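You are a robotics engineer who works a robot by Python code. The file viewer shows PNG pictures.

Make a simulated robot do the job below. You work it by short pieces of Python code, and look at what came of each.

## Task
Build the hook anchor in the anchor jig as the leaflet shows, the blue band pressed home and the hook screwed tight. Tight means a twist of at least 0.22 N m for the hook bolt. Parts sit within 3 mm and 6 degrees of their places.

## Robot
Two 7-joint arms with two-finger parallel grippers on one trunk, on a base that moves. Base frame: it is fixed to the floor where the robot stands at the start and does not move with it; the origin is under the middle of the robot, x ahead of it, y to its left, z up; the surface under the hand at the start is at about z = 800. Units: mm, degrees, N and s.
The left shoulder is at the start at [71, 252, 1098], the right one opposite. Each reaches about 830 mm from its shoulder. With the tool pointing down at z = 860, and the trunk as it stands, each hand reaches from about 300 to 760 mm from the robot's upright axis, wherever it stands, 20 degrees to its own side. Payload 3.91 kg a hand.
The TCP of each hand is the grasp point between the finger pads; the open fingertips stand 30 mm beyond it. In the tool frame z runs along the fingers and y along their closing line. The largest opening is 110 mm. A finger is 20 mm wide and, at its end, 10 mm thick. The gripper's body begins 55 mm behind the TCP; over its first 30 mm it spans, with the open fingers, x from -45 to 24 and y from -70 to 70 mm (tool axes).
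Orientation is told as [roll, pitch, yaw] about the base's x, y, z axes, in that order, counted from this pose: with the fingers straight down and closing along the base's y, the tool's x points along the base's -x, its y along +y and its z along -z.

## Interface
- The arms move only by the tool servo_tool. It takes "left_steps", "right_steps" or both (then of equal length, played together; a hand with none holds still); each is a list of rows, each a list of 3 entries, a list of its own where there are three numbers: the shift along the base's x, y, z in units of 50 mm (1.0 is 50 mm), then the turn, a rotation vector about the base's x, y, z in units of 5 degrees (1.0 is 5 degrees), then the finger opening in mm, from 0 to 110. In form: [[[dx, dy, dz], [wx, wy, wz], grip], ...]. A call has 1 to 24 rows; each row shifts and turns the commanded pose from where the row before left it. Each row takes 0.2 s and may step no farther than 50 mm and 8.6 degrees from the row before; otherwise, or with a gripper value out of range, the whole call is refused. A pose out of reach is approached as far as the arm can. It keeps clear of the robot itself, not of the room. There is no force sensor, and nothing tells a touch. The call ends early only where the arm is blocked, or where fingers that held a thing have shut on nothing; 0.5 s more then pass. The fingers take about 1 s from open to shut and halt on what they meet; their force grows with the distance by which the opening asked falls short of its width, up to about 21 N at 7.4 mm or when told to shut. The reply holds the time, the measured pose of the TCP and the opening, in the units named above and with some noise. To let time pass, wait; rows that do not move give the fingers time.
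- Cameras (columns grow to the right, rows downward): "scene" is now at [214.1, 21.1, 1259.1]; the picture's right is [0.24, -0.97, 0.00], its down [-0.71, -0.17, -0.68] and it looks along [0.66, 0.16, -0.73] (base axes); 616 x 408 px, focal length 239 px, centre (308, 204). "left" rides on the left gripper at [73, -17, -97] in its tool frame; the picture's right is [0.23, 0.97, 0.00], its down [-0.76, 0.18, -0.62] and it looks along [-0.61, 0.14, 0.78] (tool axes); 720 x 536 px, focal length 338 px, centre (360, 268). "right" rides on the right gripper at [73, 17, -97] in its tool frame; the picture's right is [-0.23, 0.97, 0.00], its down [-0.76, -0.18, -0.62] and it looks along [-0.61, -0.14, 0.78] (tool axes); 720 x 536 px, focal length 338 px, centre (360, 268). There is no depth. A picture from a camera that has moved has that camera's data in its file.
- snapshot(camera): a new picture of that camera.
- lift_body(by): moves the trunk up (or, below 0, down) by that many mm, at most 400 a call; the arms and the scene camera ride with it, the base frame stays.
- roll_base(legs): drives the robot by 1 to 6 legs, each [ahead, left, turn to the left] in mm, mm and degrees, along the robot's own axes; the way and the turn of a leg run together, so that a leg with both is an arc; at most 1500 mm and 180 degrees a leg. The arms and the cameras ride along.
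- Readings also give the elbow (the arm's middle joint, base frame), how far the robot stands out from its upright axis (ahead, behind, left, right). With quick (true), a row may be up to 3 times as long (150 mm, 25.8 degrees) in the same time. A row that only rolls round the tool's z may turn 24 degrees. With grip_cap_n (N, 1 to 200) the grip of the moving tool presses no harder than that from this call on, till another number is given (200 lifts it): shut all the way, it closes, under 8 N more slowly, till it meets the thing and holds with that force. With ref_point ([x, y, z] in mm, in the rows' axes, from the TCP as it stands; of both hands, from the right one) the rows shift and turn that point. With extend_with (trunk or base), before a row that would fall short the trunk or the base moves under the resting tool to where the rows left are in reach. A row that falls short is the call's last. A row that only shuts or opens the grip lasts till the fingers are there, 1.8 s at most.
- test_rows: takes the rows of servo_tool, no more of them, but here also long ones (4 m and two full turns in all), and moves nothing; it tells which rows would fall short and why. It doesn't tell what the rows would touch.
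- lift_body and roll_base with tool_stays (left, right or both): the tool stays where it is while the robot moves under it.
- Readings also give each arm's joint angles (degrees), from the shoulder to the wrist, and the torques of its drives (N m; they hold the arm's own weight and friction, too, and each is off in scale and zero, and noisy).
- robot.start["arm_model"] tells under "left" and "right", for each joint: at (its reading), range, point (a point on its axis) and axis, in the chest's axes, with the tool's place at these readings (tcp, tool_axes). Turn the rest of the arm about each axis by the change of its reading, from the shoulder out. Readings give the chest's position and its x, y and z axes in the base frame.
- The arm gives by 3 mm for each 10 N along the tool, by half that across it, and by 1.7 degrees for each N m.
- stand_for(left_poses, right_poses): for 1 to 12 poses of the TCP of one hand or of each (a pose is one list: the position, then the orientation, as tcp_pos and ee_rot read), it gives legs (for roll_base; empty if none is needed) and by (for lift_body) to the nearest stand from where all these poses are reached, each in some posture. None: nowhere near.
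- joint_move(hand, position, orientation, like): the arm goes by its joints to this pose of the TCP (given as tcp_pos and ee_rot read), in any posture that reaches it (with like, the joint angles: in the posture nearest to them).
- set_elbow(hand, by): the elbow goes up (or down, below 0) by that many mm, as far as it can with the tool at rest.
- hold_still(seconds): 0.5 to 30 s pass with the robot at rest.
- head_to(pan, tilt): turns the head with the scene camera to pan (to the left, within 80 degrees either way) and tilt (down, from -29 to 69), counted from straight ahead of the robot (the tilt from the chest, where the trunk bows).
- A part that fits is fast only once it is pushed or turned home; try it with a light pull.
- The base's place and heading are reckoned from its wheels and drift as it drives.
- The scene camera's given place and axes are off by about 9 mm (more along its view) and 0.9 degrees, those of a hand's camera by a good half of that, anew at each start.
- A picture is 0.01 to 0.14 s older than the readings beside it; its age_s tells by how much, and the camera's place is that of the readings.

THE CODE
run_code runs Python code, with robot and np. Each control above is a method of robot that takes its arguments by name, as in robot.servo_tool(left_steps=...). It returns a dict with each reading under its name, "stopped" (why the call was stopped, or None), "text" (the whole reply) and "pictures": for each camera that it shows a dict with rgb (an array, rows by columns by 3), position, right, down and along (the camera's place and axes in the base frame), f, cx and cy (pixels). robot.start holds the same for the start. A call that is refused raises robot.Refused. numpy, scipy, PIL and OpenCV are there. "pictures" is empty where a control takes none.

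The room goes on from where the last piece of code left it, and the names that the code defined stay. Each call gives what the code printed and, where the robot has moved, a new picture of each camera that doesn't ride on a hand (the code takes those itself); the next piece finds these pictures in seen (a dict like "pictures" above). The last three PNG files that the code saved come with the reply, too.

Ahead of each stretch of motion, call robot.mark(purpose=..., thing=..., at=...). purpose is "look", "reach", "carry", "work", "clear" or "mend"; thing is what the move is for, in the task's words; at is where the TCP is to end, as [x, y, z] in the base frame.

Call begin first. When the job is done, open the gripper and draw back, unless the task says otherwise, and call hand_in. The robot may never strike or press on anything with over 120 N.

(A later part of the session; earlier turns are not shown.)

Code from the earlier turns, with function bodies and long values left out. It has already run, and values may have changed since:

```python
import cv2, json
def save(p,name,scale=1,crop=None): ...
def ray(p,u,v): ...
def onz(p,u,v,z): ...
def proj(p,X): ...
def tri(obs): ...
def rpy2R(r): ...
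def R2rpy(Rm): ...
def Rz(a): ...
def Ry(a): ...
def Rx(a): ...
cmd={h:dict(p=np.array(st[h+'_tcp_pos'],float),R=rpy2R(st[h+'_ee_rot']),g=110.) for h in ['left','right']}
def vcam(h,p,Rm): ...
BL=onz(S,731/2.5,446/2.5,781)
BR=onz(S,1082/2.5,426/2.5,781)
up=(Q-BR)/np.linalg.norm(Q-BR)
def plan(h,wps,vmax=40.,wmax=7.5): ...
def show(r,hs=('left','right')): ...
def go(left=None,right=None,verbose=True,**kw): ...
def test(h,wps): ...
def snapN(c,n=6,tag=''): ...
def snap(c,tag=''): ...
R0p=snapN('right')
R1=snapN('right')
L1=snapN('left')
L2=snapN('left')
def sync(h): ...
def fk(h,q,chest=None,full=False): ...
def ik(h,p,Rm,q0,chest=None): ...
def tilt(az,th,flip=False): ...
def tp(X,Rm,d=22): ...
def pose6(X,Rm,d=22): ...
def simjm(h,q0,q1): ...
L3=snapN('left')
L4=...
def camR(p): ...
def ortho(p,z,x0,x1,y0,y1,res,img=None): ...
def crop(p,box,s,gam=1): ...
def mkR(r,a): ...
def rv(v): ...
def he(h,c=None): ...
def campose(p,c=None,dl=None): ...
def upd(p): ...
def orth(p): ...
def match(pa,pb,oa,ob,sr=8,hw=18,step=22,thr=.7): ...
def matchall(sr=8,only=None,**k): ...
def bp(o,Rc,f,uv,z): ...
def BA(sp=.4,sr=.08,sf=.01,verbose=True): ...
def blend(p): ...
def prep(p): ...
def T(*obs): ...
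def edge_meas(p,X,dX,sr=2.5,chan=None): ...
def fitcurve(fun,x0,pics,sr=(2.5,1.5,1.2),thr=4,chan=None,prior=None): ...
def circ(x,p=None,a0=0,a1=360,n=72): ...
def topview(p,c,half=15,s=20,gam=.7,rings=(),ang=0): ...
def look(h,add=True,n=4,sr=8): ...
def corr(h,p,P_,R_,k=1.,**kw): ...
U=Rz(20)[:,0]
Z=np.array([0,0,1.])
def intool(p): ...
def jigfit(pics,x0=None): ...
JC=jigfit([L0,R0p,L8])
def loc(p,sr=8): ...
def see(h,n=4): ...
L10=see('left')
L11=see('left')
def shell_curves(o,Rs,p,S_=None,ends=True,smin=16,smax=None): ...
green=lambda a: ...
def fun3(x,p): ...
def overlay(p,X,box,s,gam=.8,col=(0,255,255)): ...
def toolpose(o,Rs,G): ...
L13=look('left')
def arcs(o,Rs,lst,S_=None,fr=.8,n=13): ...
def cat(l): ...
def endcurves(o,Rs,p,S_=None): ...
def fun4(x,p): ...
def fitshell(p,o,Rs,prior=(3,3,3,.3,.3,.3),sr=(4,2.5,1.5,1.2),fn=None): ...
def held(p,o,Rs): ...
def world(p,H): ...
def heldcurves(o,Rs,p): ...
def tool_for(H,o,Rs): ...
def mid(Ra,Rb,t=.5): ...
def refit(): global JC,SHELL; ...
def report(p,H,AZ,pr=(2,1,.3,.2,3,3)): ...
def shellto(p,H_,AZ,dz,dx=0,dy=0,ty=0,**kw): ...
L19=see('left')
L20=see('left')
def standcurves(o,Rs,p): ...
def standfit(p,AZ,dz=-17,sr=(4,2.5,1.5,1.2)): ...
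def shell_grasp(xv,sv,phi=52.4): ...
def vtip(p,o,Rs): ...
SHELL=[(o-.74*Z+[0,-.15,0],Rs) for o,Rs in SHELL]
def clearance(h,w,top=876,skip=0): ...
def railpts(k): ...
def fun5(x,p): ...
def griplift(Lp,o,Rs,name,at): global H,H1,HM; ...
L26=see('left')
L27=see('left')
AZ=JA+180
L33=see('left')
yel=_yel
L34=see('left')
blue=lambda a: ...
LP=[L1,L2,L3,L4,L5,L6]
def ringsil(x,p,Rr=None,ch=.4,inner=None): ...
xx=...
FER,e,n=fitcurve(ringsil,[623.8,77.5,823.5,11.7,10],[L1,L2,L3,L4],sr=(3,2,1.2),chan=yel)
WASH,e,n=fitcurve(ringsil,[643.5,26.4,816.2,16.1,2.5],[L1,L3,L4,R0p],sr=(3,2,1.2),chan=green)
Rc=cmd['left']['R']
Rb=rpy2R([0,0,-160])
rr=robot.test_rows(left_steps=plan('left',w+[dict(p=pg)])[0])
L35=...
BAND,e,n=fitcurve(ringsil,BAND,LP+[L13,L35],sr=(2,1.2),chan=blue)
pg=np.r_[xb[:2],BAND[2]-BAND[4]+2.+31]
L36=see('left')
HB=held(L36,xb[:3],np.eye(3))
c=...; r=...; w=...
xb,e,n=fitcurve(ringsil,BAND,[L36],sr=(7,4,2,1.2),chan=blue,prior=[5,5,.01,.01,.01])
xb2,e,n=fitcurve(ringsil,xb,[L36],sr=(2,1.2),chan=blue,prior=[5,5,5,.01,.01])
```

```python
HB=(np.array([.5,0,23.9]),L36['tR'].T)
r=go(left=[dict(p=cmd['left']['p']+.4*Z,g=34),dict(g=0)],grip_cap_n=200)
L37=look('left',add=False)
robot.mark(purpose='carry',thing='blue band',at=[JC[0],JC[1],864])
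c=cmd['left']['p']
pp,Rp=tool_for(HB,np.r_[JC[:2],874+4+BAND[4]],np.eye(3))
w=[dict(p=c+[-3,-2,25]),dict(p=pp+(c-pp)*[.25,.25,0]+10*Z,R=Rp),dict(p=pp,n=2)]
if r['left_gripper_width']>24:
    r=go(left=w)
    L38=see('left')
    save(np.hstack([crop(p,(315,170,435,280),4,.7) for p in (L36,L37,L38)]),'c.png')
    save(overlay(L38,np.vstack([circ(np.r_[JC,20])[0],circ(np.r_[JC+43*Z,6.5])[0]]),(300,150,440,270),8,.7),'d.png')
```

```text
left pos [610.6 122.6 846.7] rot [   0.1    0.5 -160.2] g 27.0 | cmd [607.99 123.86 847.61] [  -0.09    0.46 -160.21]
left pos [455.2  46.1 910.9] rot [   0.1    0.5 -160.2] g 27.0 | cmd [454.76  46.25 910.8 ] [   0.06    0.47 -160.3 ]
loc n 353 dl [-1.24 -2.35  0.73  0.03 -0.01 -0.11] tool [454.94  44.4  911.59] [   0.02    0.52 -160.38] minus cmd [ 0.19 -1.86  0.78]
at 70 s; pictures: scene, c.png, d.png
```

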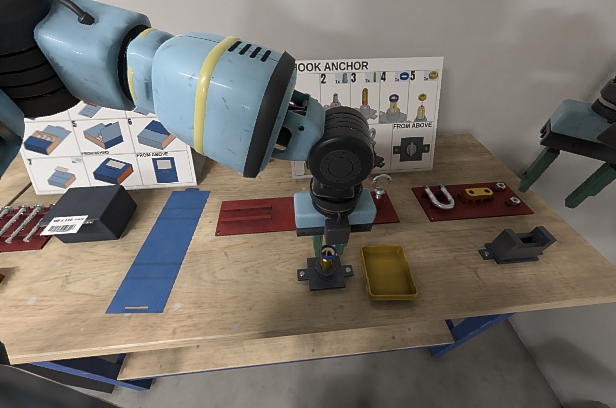

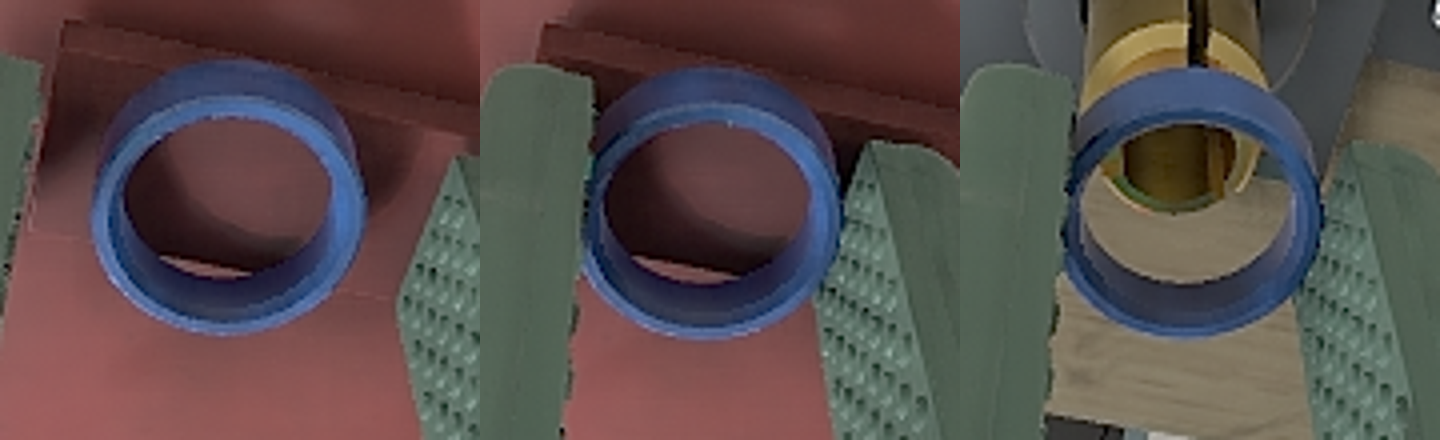

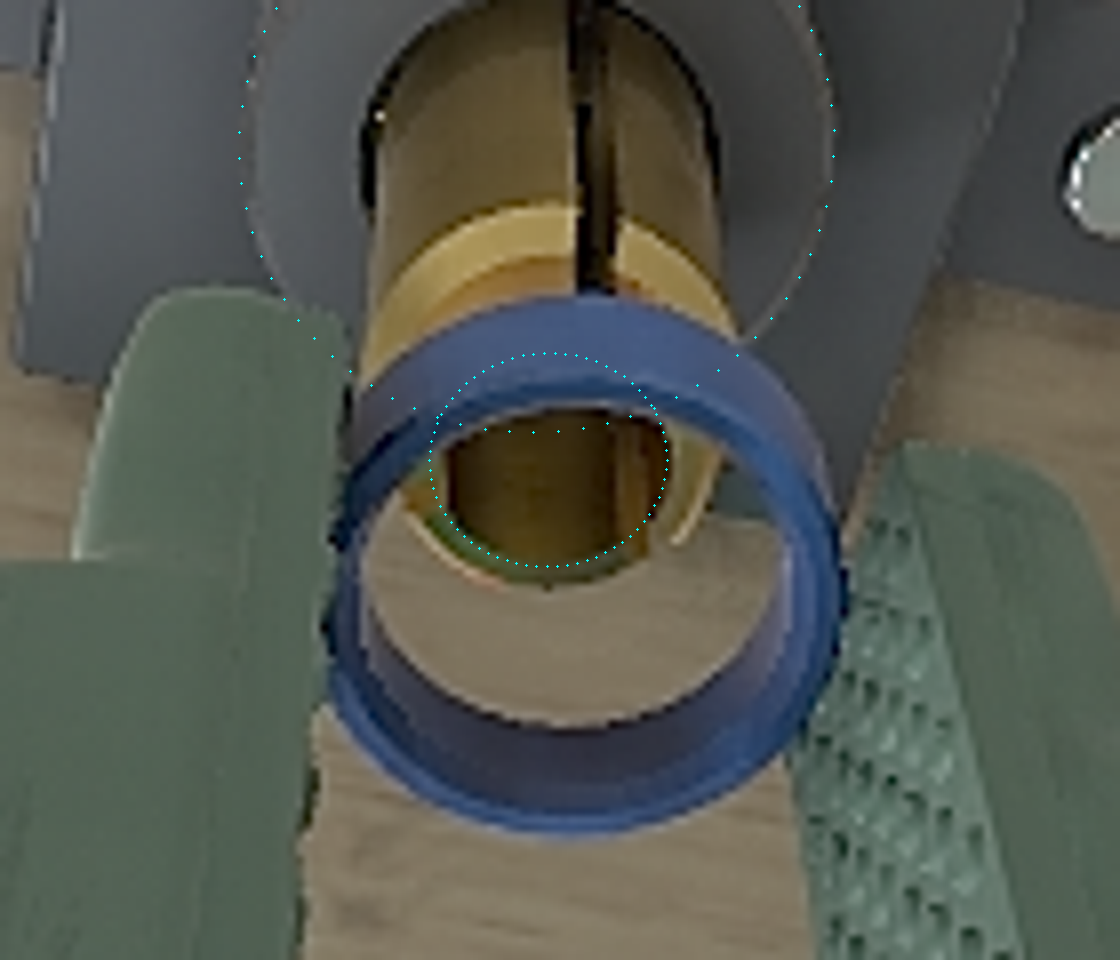

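```python
def bandrep(p,free=False):
    o,Rr=world(p,HB)
    x,e,n=fitcurve(lambda x,p:ringsil(x,p,Rr),np.r_[o,BAND[3:]],[p],sr=(4,2,1.2),chan=blue,prior=[5,5,5 if free else .01,.01,.01])
    print('band bottom - jig top',x[:3]-JC-BAND[4]*Z,'in tool',held(p,x[:3],Rr)[0],e)
    save(overlay(p,np.vstack([circ(np.r_[JC,20])[0],ringsil(x,p,Rr)[0],circ(np.r_[JC+43*Z,6.5])[0]]),(295,150,445,310),7,.7),'d.png')
    return x[:3]
ob=bandrep(L38);HB=(held(L38,ob,np.eye(3))[0],HB[1])
c=cmd['left']['p']+np.r_[(JC-ob)[:2],0]
r=go(left=[dict(p=c-3*Z),dict(p=c-10*Z,n=2)])
L39=see('left');ob=bandrep(L39);print(r['left_joint torques'])
if np.linalg.norm((JC-ob)[:2])<1.5:
    c=cmd['left']['p']+np.r_[(JC-ob)[:2],0]
    r=go(left=[dict(p=c-1.5*Z),dict(p=c-14*Z,n=5)])
    L40=see('left');ob=bandrep(L40);print(r['left_joint torques'])
```

```text
band bottom - jig top [-0.84 -1.75 48.09] in tool [-0.45 -0.43 23.89] 0.45
left pos [456.9  46.8 901.3] rot [   0.2    0.5 -160.2] g 27.0 | cmd [455.6  48.  900.8] [   0.06    0.47 -160.3 ]
loc n 367 dl [-0.78 -1.36 -0.35  0.02  0.05 -0.09] tool [457.1   46.35 901.37] [   0.14    0.44 -160.31] minus cmd [ 1.5  -1.65  0.56]
band bottom - jig top [ 1.41 -0.08 37.87] in tool [-0.42 -0.18 23.89] 0.3
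[17.22, 0.99, 7.3, -2.3, 0.09, -0.01, 0.17]
left pos [456.6  48.5 885.5] rot [   0.1    0.5 -160.2] g 27.0 | cmd [454.19  48.08 886.8 ] [   0.06    0.47 -160.3 ]
loc n 332 dl [-1.63 -1.8   0.66 -0.01  0.1  -0.07] tool [455.49  47.28 886.45] [   0.09    0.41 -160.33] minus cmd [ 1.3  -0.81 -0.35]
band bottom - jig top [-0.21  0.94 22.95] in tool [-0.39 -0.24 23.89] 0.18
[17.28, 0.87, 7.42, -2.24, 0.1, -0.01, 0.15]
at 72 s; pictures: scene, d.png
```

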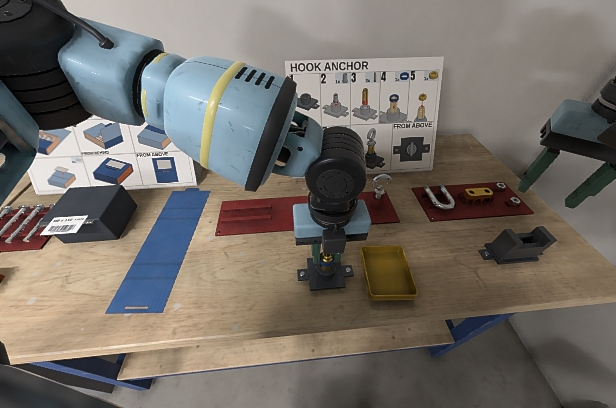

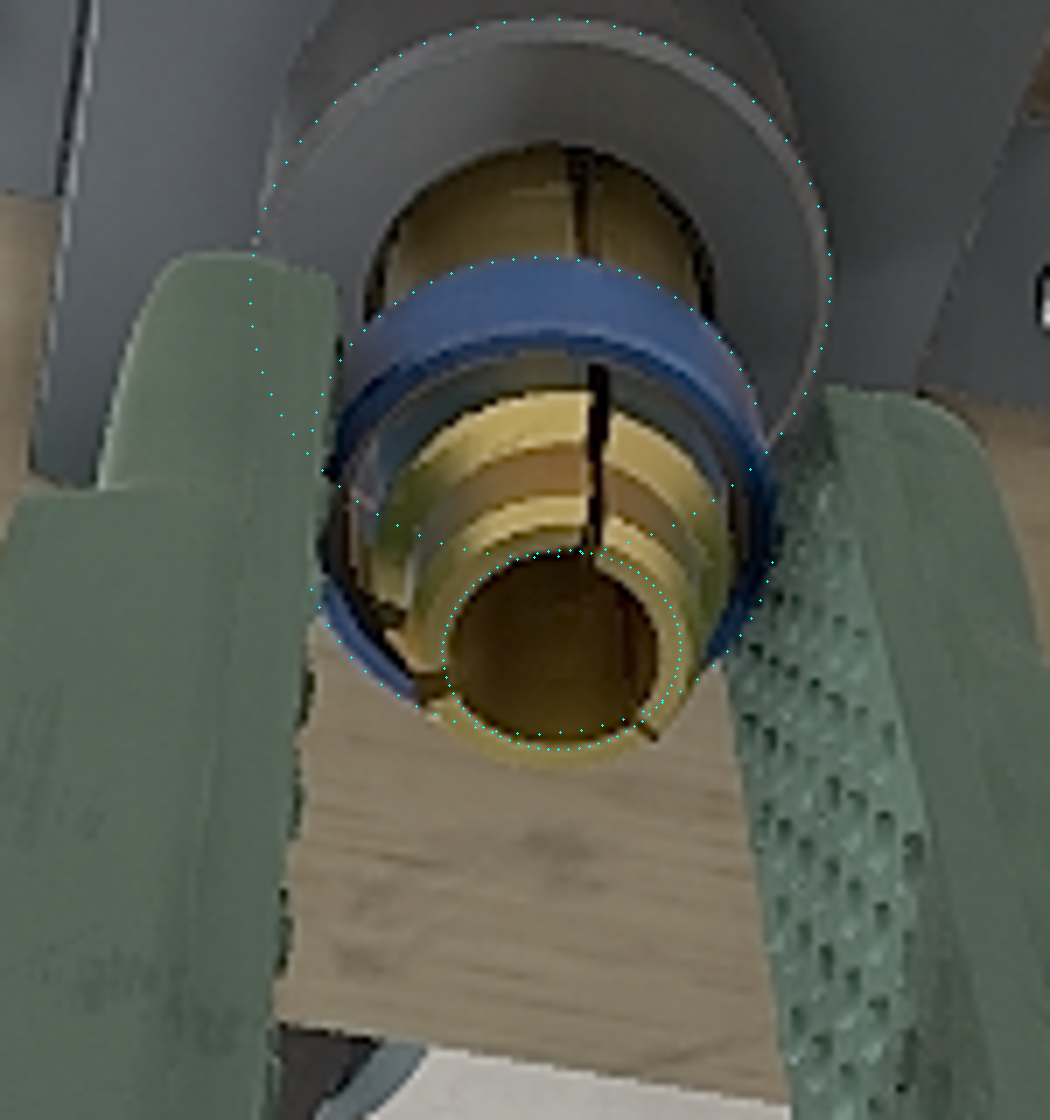

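```python
def force(h,r,t0):
    q=np.array(r[h+'_joint angles']);p0,Ra=fk(h,q);p0=p0+30*Ra[:,2];Jm=[]
    for i in range(7):
        d=np.zeros(7);d[i]=.1;p1,R1_=fk(h,q+d);Jm.append((p1+30*R1_[:,2]-p0)/1000/np.radians(.1))
    W=1/np.array([.5,.5,.4,.4,.15,.15,.1])
    return -np.linalg.lstsq(np.array(Jm)*W[:,None],(np.array(r[h+'_joint torques'])-t0)*W,rcond=None)[0]
t0=np.array(r['left_joint torques'])
robot.mark(purpose='work',thing='blue band',at=[JC[0],JC[1],863.5])
c=cmd['left']['p']+[.15,-.8,0]
r=go(left=[dict(p=c-4*Z),dict(p=c-18*Z,n=4)])
L41=see('left');ob=bandrep(L41);print(r['left_joint torques'],force('left',r,t0))
```

```text
left pos [457.2  47.1 868.9] rot [   0.1    0.5 -160.2] g 27.0 | cmd [454.34  47.28 868.8 ] [   0.06    0.47 -160.3 ]
loc n 301 dl [-1.6  -1.8  -0.21 -0.02  0.05 -0.09] tool [455.9   45.91 868.7 ] [   0.13    0.44 -160.33] minus cmd [ 1.56 -1.38 -0.1 ]
band bottom - jig top [ 0.24 -0.38  5.2 ] in tool [-0.35 -0.3  23.89] 0.19
[17.44, 0.9, 7.37, -2.23, 0.08, 0.02, 0.17] [-0.11  0.03 -0.06]
at 73 s; pictures: scene, d.png
```

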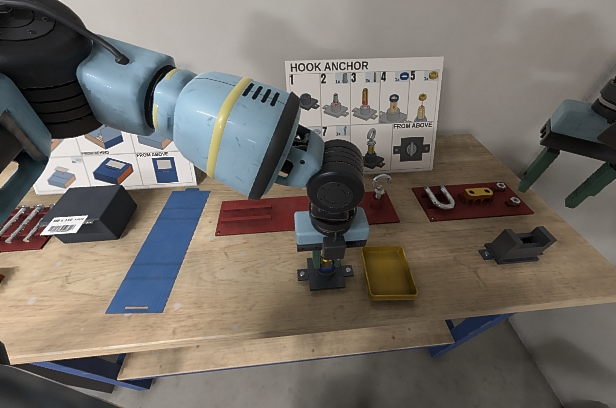

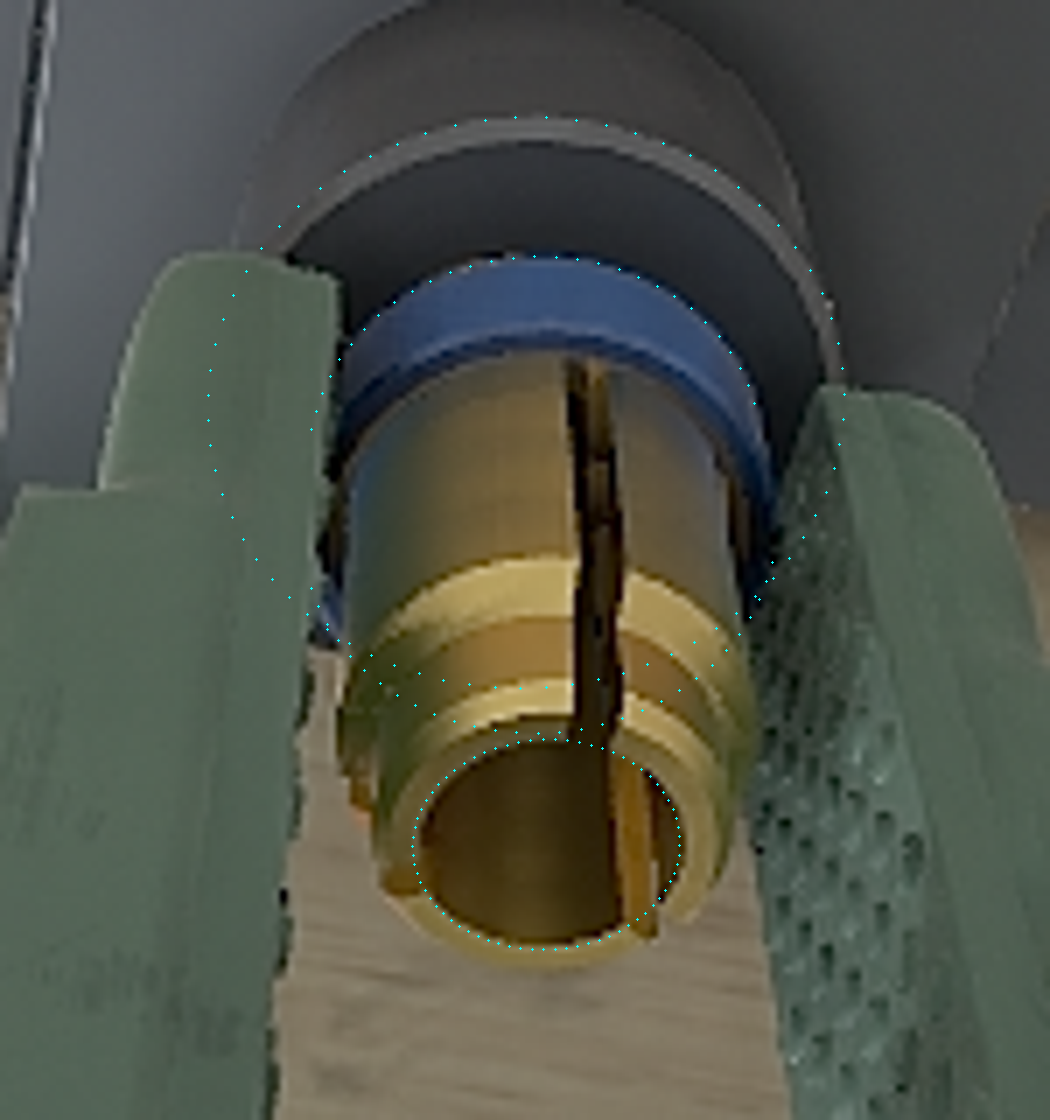

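```python
c=cmd['left']['p']+[-.2,.3,0]
r=go(left=[dict(p=c-7.5*Z,n=4)])
L42=see('left');ob=bandrep(L42);print(r['left_joint torques'],force('left',r,t0))
```

```text
left pos [456.6  46.9 865.8] rot [   0.1    0.5 -160.2] g 27.0 | cmd [454.14  47.58 861.3 ] [   0.06    0.47 -160.3 ]
loc n 294 dl [-1.31 -1.6   0.05 -0.04 -0.04 -0.07] tool [455.79  46.34 865.75] [   0.13    0.5  -160.32] minus cmd [ 1.65 -1.24  4.44]
band bottom - jig top [0.16 0.02 2.25] in tool [-0.35 -0.25 23.89] 0.12
[12.44, -0.12, 4.66, -1.89, -0.03, 0.23, 0.13] [-0.84  1.35 11.98]
at 74 s; pictures: scene, d.png
```

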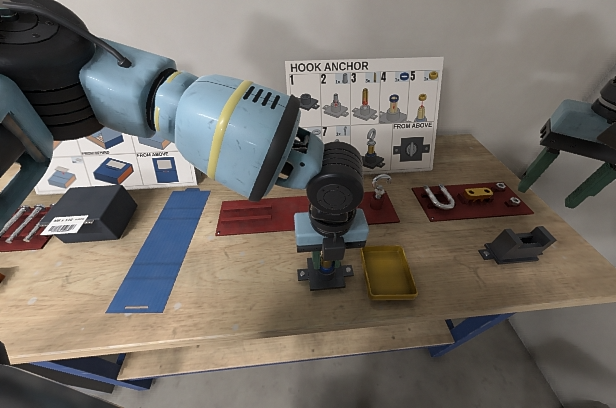

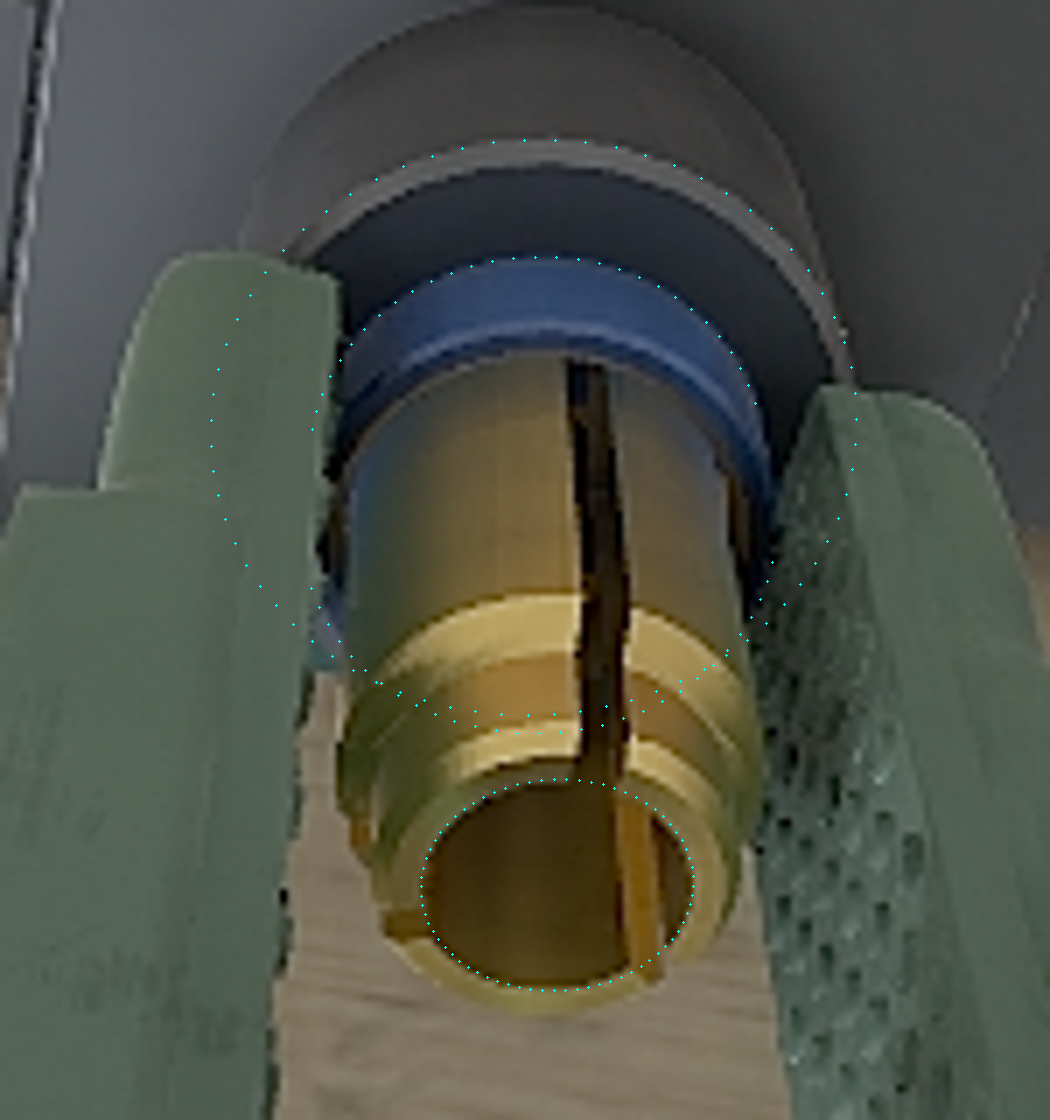

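```python
r=go(left=[dict(p=cmd['left']['p']-4.5*Z,n=3)])
L43=see('left');ob=bandrep(L43);print(r['left_joint torques'],force('left',r,t0))
```

```text
left pos [457.6  47.4 862.1] rot [   0.2    0.6 -160.3] g 27.3 | cmd [454.14  47.58 856.8 ] [   0.06    0.47 -160.3 ]
loc n 283 dl [-2.17 -1.73  0.89 -0.07  0.04 -0.03] tool [455.82  46.47 862.92] [   0.32    0.52 -160.32] minus cmd [ 1.68 -1.11  6.12]
band bottom - jig top [-0.84 -0.66 -0.58] in tool [-1.61  0.08 23.88] 0.25
[11.85, 0.53, 3.28, -1.56, 0.03, 0.05, 0.13] [-0.71  0.07 14.22]
at 75 s; pictures: scene, d.png
```

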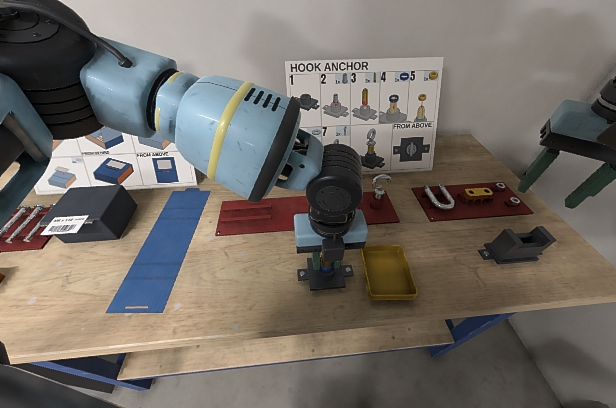

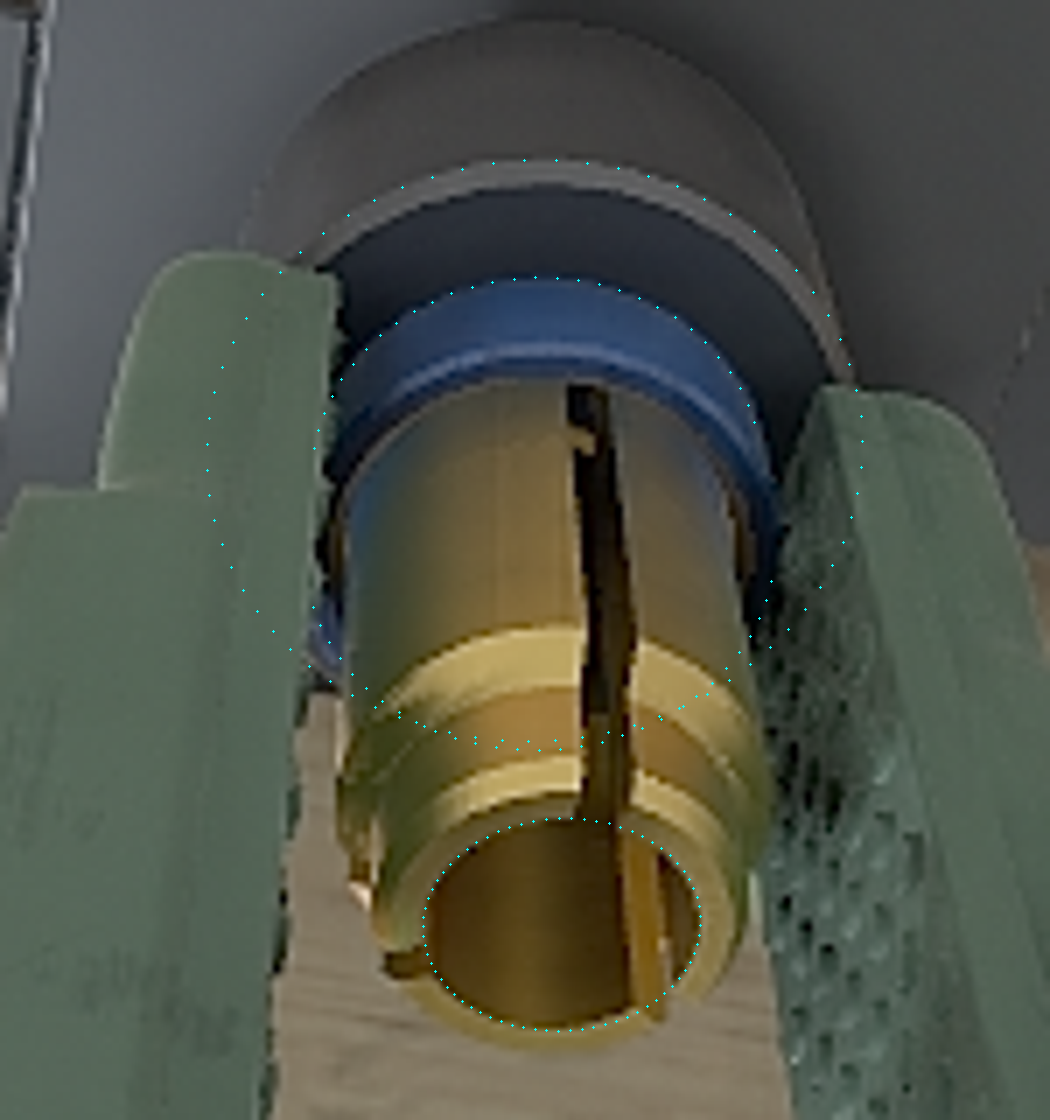

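```python
def heights(p,show=True,z0=(11.,43.)):
    d=p['position']-JC;a=np.degrees(np.arctan2(d[1],d[0]))
    jc=fitcurve(lambda x,p:circ(x,a0=a-50,a1=a+50,n=30),np.r_[JC,20],[p],thr=2,sr=(1.5,1),prior=[5,5,.01,.01])[0]
    fb=lambda x,p:circ(np.r_[JC[:2],JC[2]+x[0]-BAND[4]+.2,BAND[3]-.2],a0=a-50,a1=a+50,n=30)
    ft=lambda x,p:circ(np.r_[JC[:2],JC[2]+x[0],6.37])
    b=fitcurve(fb,[z0[0]],[p],sr=(5,2,1.2),chan=blue);t=fitcurve(ft,[z0[1]],[p],sr=(4,2,1.2),chan=green)
    print('band top',b,'shell top',t,'jig',jc[:3]-JC)
    return overlay(p,np.vstack([circ(np.r_[JC,20])[0],fb(b[0],p)[0],ft(t[0],p)[0]]),(310,150,430,310),6,.7)
a1=heights(L42);a1=heights(L43)
r=go(left=[dict(p=cmd['left']['p']+9*Z,n=4)])
L44=see('left');print(r['left_joint torques'],force('left',r,t0))
a2=heights(L44,z0=(13,44))
save(np.hstack([a1,a2]),'d.png')
```

```text
band top (array([10.84]), 0.09, 31) shell top (array([43.12]), 0.31, 68) jig [ 0.06 -0.05  0.  ]
band top (array([10.68]), 0.07, 31) shell top (array([43.01]), 0.31, 67) jig [ 0.07  0.02 -0.  ]
left pos [457.1  48.  865.6] rot [   0.1    0.4 -160.2] g 27.1 | cmd [454.14  47.58 865.8 ] [   0.06    0.47 -160.3 ]
loc n 298 dl [-1.56 -1.8  -0.81 -0.03 -0.01 -0.08] tool [455.79  46.81 864.77] [   0.14    0.43 -160.32] minus cmd [ 1.65 -0.77 -1.03]
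[18.02, 1.83, 7.79, -2.22, 0.25, -0.14, 0.08] [ 0.56 -0.89 -2.45]
band top (array([12.33]), 0.32, 31) shell top (array([44.71]), 0.4, 65) jig [ 0.01  0.01 -0.  ]
at 77 s; pictures: scene, d.png
```

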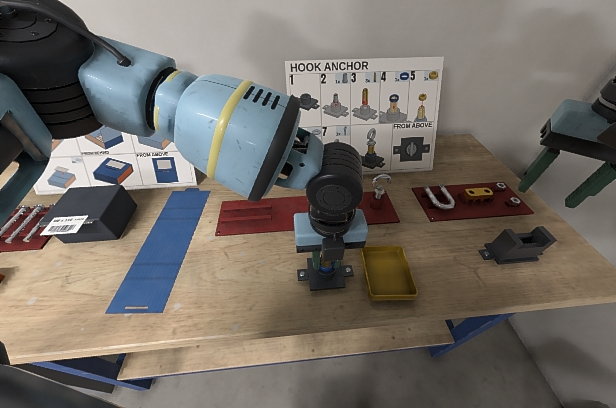

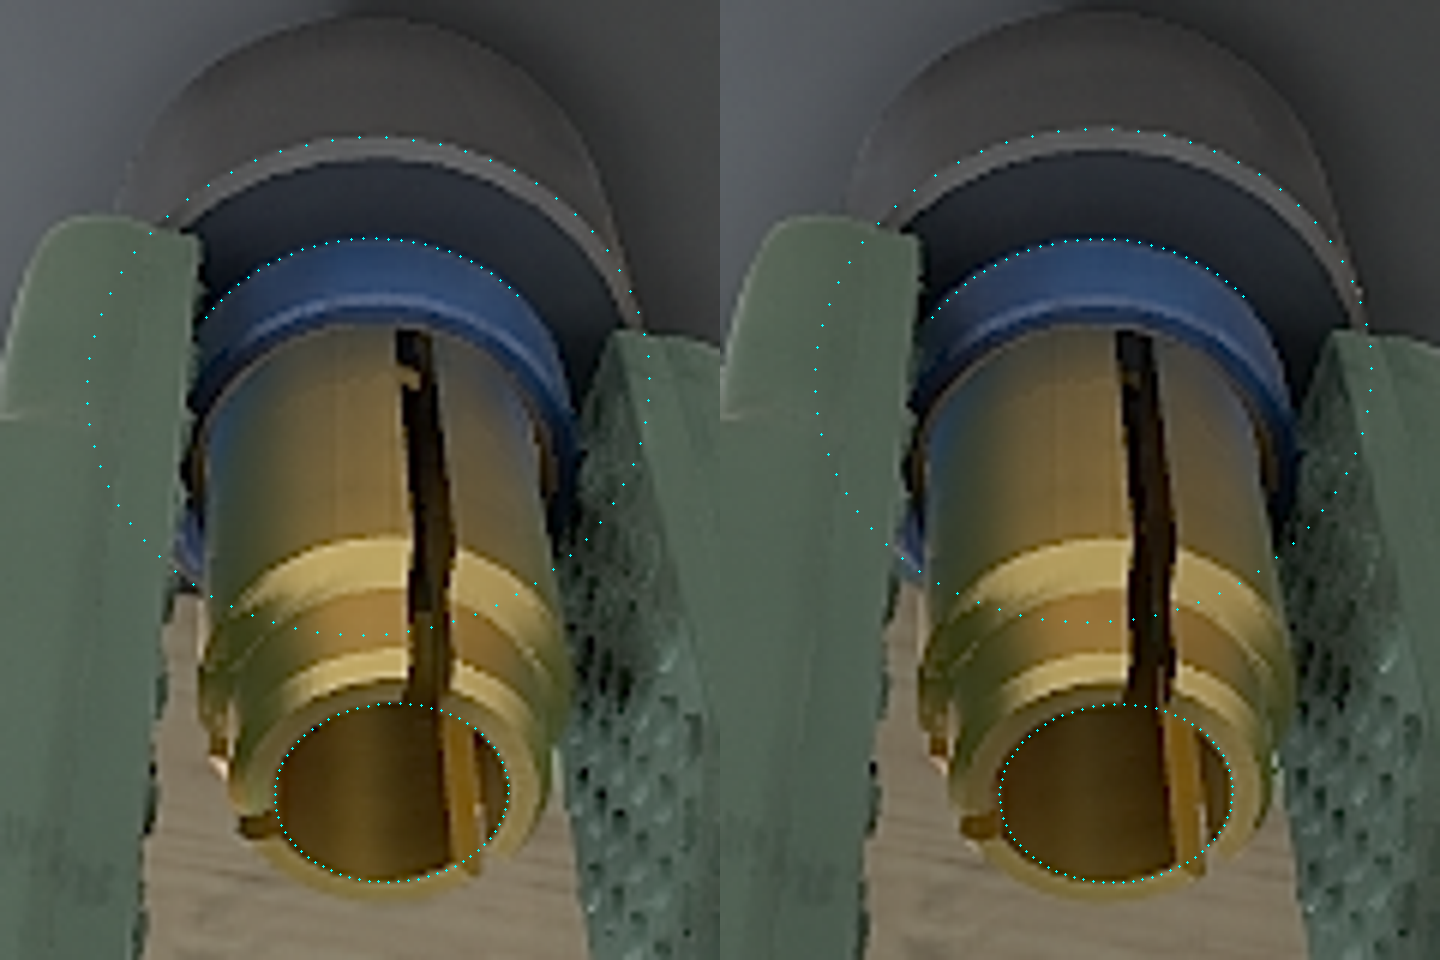

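```python
el=(BR-BL)/np.linalg.norm(BR-BL);nl=np.cross(el,up)
def leafview(p,uv,hw,hh,s):
    o,d=ray(p,*uv);c=o+d*((np.array([721,192,800.])-o)@nl)/(d@nl)
    A,B=np.meshgrid((np.arange(2*hw*s)+.5)/s-hw,hh-(np.arange(2*hh*s)+.5)/s)
    q=proj(p,c+A[...,None]*el+B[...,None]*up).astype(np.float32)
    a=cv2.remap(p['rgb'].astype(np.float32),q[...,0]-.5,q[...,1]-.5,cv2.INTER_LANCZOS4)
    return (255*(np.clip(a,0,255)/255)**.7).astype(np.uint8)
save(np.hstack([leafview(R1,(720-317,536-478),22,42,16),leafview(R1,(720-452,536-362),24,42,16)]),'c.png')
print('jig chamfer top edge',fitcurve(lambda x,p:circ(x,a0=np.degrees(np.arctan2(*(p['position']-JC)[1::-1]))-50,a1=np.degrees(np.arctan2(*(p['position']-JC)[1::-1]))+50,n=30),np.r_[JC+.8*Z,19.1],[L10,L11,L19,L20,L26,L27,L33,L34,L40,L41,L42],thr=2,sr=(1.,.8),prior=[.01,.01,5,5]))
```

```text
jig chamfer top edge (array([455.42,  46.46, 831.46,  18.9 ]), 0.18, 268)
at 77 s; pictures: c.png
```

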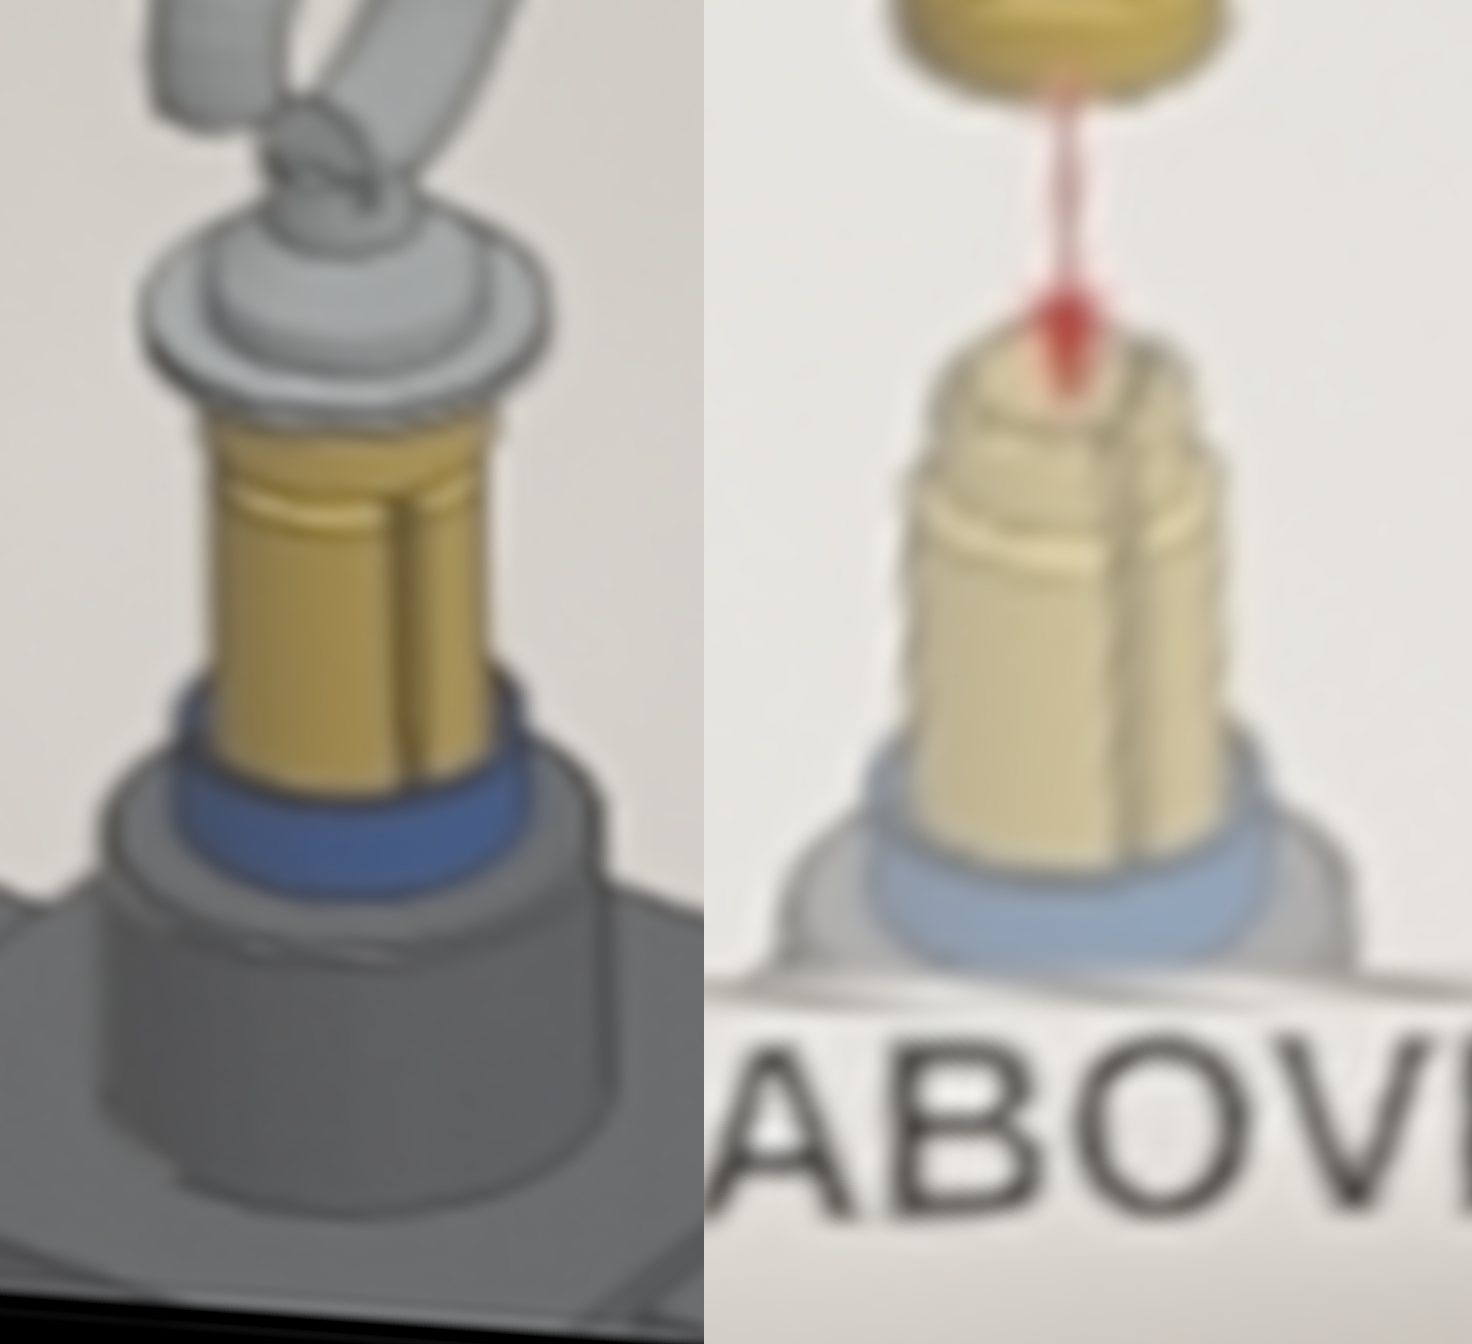

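```python
r=go(left=[dict(p=cmd['left']['p']+[0,-.3,-3.6],n=2),dict(g=36)])
L45=see('left');a1=heights(L45)
OFF=np.array([1.5,-1.,0])
c=cmd['left']['p']
pg=np.r_[FER[:2],814+2+31]
w=[dict(p=np.r_[c[:2],918],n=2),dict(p=np.r_[c[:2]*.7+pg[:2]*.3,922],v=50),dict(p=pg+20*Z-[.5,0,0],R=Rb)]
print(clearance('left',w,skip=11))
rr=robot.test_rows(left_steps=plan('left',w+[dict(p=pg)])[0]);print(rr['text'])
if 'every row' in rr['text']:
    robot.mark(purpose='reach',thing='gold ring',at=pg.tolist())
    r=go(left=w);print(r['left_joint angles'])
    L46=see('left')
    xf,e,n=fitcurve(circ,[*FER[:2],822.6,6.45],[L46],sr=(6,3,1.5),chan=green,prior=[5,5,.01,.01]);print(xf,e)
    save(np.hstack([a1,overlay(L46,np.vstack([circ(xf)[0],ringsil(np.r_[xf[:3],FER[3:]],L46)[0]]),(300,130,440,250),8)]),'c.png')
```

```text
left pos [454.9  47.6 861.2] rot [   0.2    0.4 -160.2] g 35.9 | cmd [454.14  47.28 862.2 ] [   0.06    0.47 -160.3 ]
loc n 278 dl [-1.14 -1.71  0.98  0.    0.04 -0.07] tool [455.01  46.56 862.37] [   0.14    0.45 -160.31] minus cmd [ 0.87 -0.72  0.17]
band top (array([10.22]), 0.43, 31) shell top (array([42.68]), 0.55, 69) jig [ 0.06 -0.07 -0.  ]
[ 14.64 128.62  89.96 937.86]
every row is in reach
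left pos [625.8  76.9 866.6] rot [  -0.1   -0.3 -159.8] g 35.9 | cmd [624.51  76.69 867.  ] [   0.    0. -160.]
[127.1, 8.9, -113.3, 59.8, 108.0, -74.9, -112.8]
loc n 113 dl [-0.19 -1.06 -0.39  0.06  0.01  0.01] tool [626.61  76.35 865.95] [  -0.13   -0.28 -159.81] minus cmd [ 2.11 -0.34 -1.05]
[625.68  76.45 822.6    6.45] 0.12
at 80 s; pictures: scene, c.png
```

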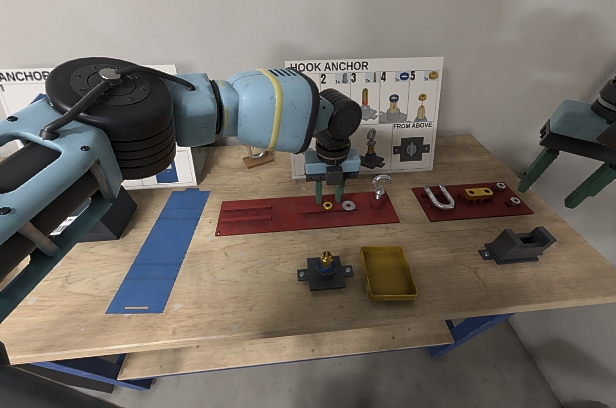

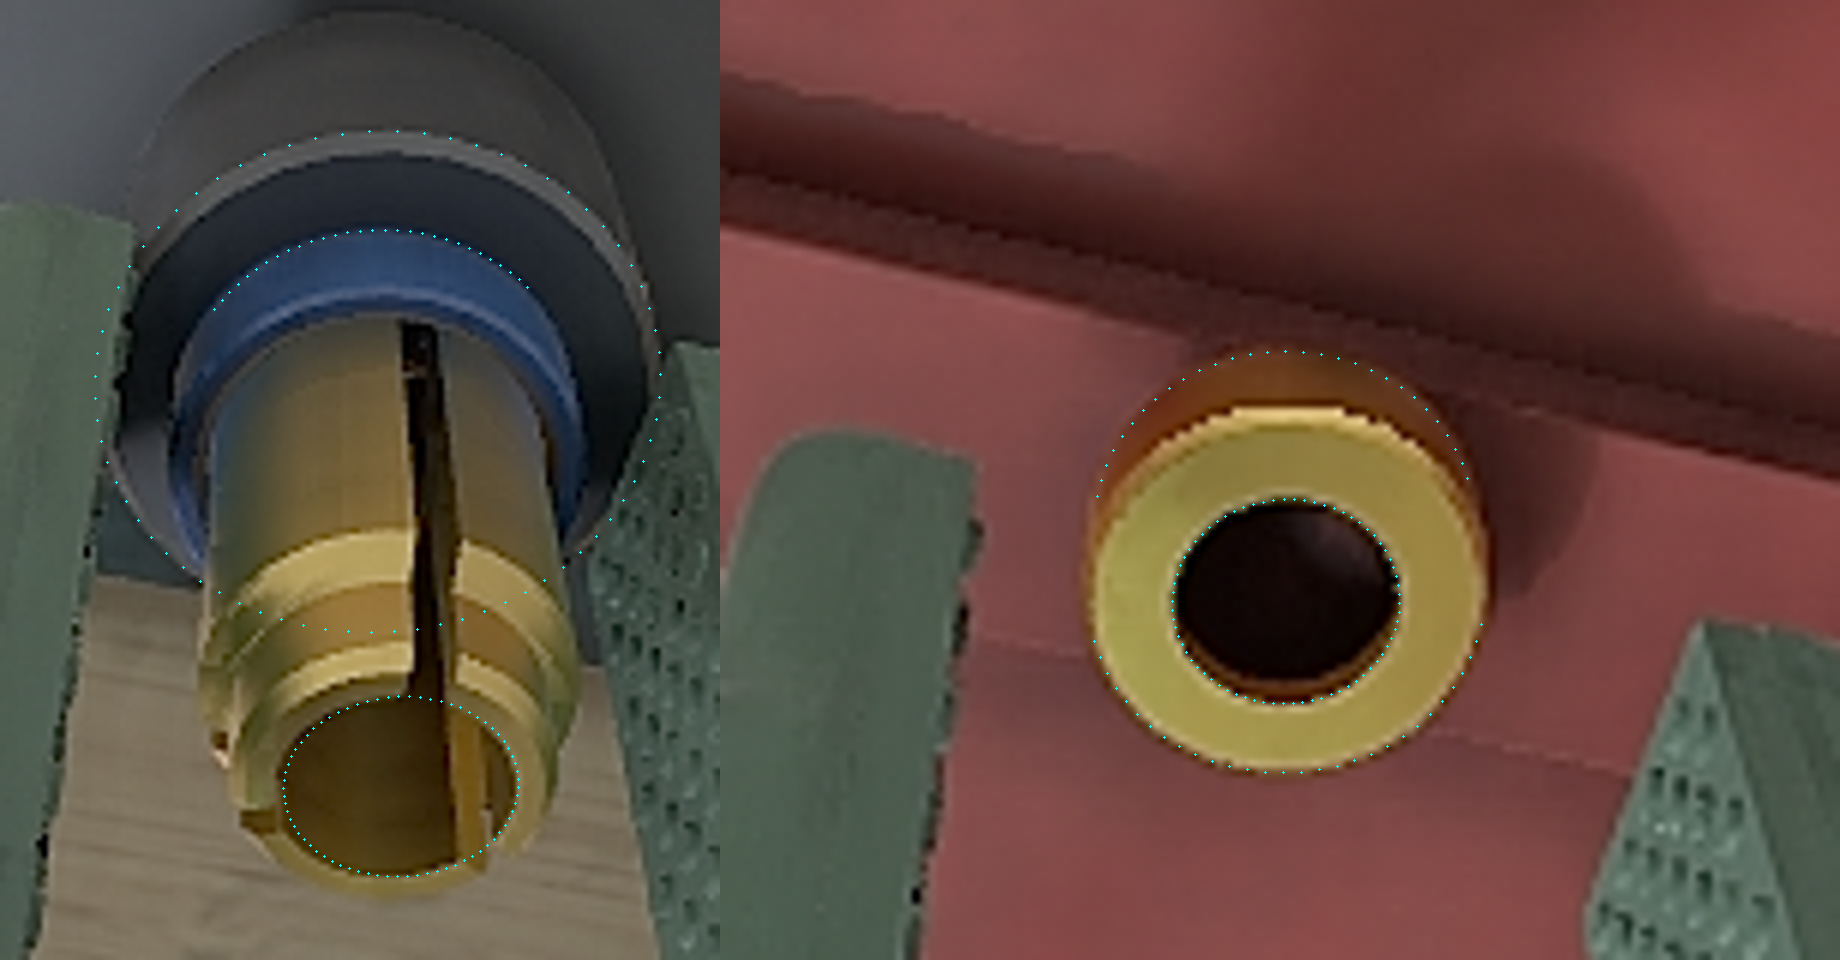

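```python
pg=np.r_[xf[:2],847]
r=go(left=[corr('left',L46,pg,Rb,k=.6,n=2)])
L47=look('left',add=False)
def hole(p,x0,sr=(7,4,2,1.2),free=False):
    x,e,n=fitcurve(circ,x0,[p],sr=sr,chan=green,prior=[5,5,5 if free else .01,.01]);return x,e
xf,e=hole(L47,np.r_[L47['tp'][:2],822.6,6.45]);HF=held(L47,xf[:3],np.eye(3));print(xf,e,HF[0])
a1=overlay(L47,circ(xf)[0],(315,170,435,280),5)
if abs(HF[0][1])<1.3 and abs(HF[0][0])<2 and e<.3:
    r=go(left=[dict(g=0)],grip_cap_n=200)
    robot.mark(purpose='carry',thing='gold ring',at=[JC[0],JC[1],900])
    c=cmd['left']['p'];HF=(HF[0]*[1,0,1],HF[1])
    pp,Rp=tool_for(HF,np.r_[JC[:2],874+8+9],np.eye(3));pp=pp-[.5,-1.5,0]
    w=[dict(p=c+[-3,-2,25]),dict(p=pp+(c-pp)*[.25,.25,0]+8*Z,R=Rp),dict(p=pp,n=2)]
    if r['left_gripper_width']>19:
        r=go(left=w)
        L48=see('left')
        xf,e=hole(L48,np.r_[world(L48,HF)[0],6.45],sr=(3,2,1.2));print(xf[:3]-JC,e,held(L48,xf[:3],np.eye(3))[0])
        save(a1,'c.png')
        save(overlay(L48,np.vstack([circ(xf)[0],circ(np.r_[JC,20])[0],circ(np.r_[JC+34*Z,10.9])[0],circ(np.r_[JC+43*Z,6.37])[0]]),(300,130,440,270),8,.7),'d.png')
```

```text
left pos [627.1  76.6 846.8] rot [  -0.1   -0.1 -159.8] g 35.9 | cmd [624.42  76.65 847.63] [   0.08    0.17 -160.11]
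[627.3   77.48 822.6    6.45] 0.1 [-0.45 -0.41 24.69]
left pos [627.1  77.1 847. ] rot [   0.4   -0.2 -159.8] g 22.4 | cmd [624.42  76.65 847.63] [   0.08    0.17 -160.11]
left pos [459.   48.6 914.4] rot [   0.1   -0.2 -159.8] g 22.4 | cmd [455.38  48.1  915.68] [  -0.06   -0.06 -159.83]
loc n 374 dl [-2.16 -1.98  0.37  0.03 -0.07 -0.  ] tool [457.31  47.24 914.99] [   0.1    -0.15 -159.82] minus cmd [ 1.93 -0.86 -0.69]
[ 1.24  0.8  59.62] 0.18 [-0.54 -0.29 24.69]
at 83 s; pictures: scene, c.png, d.png
```

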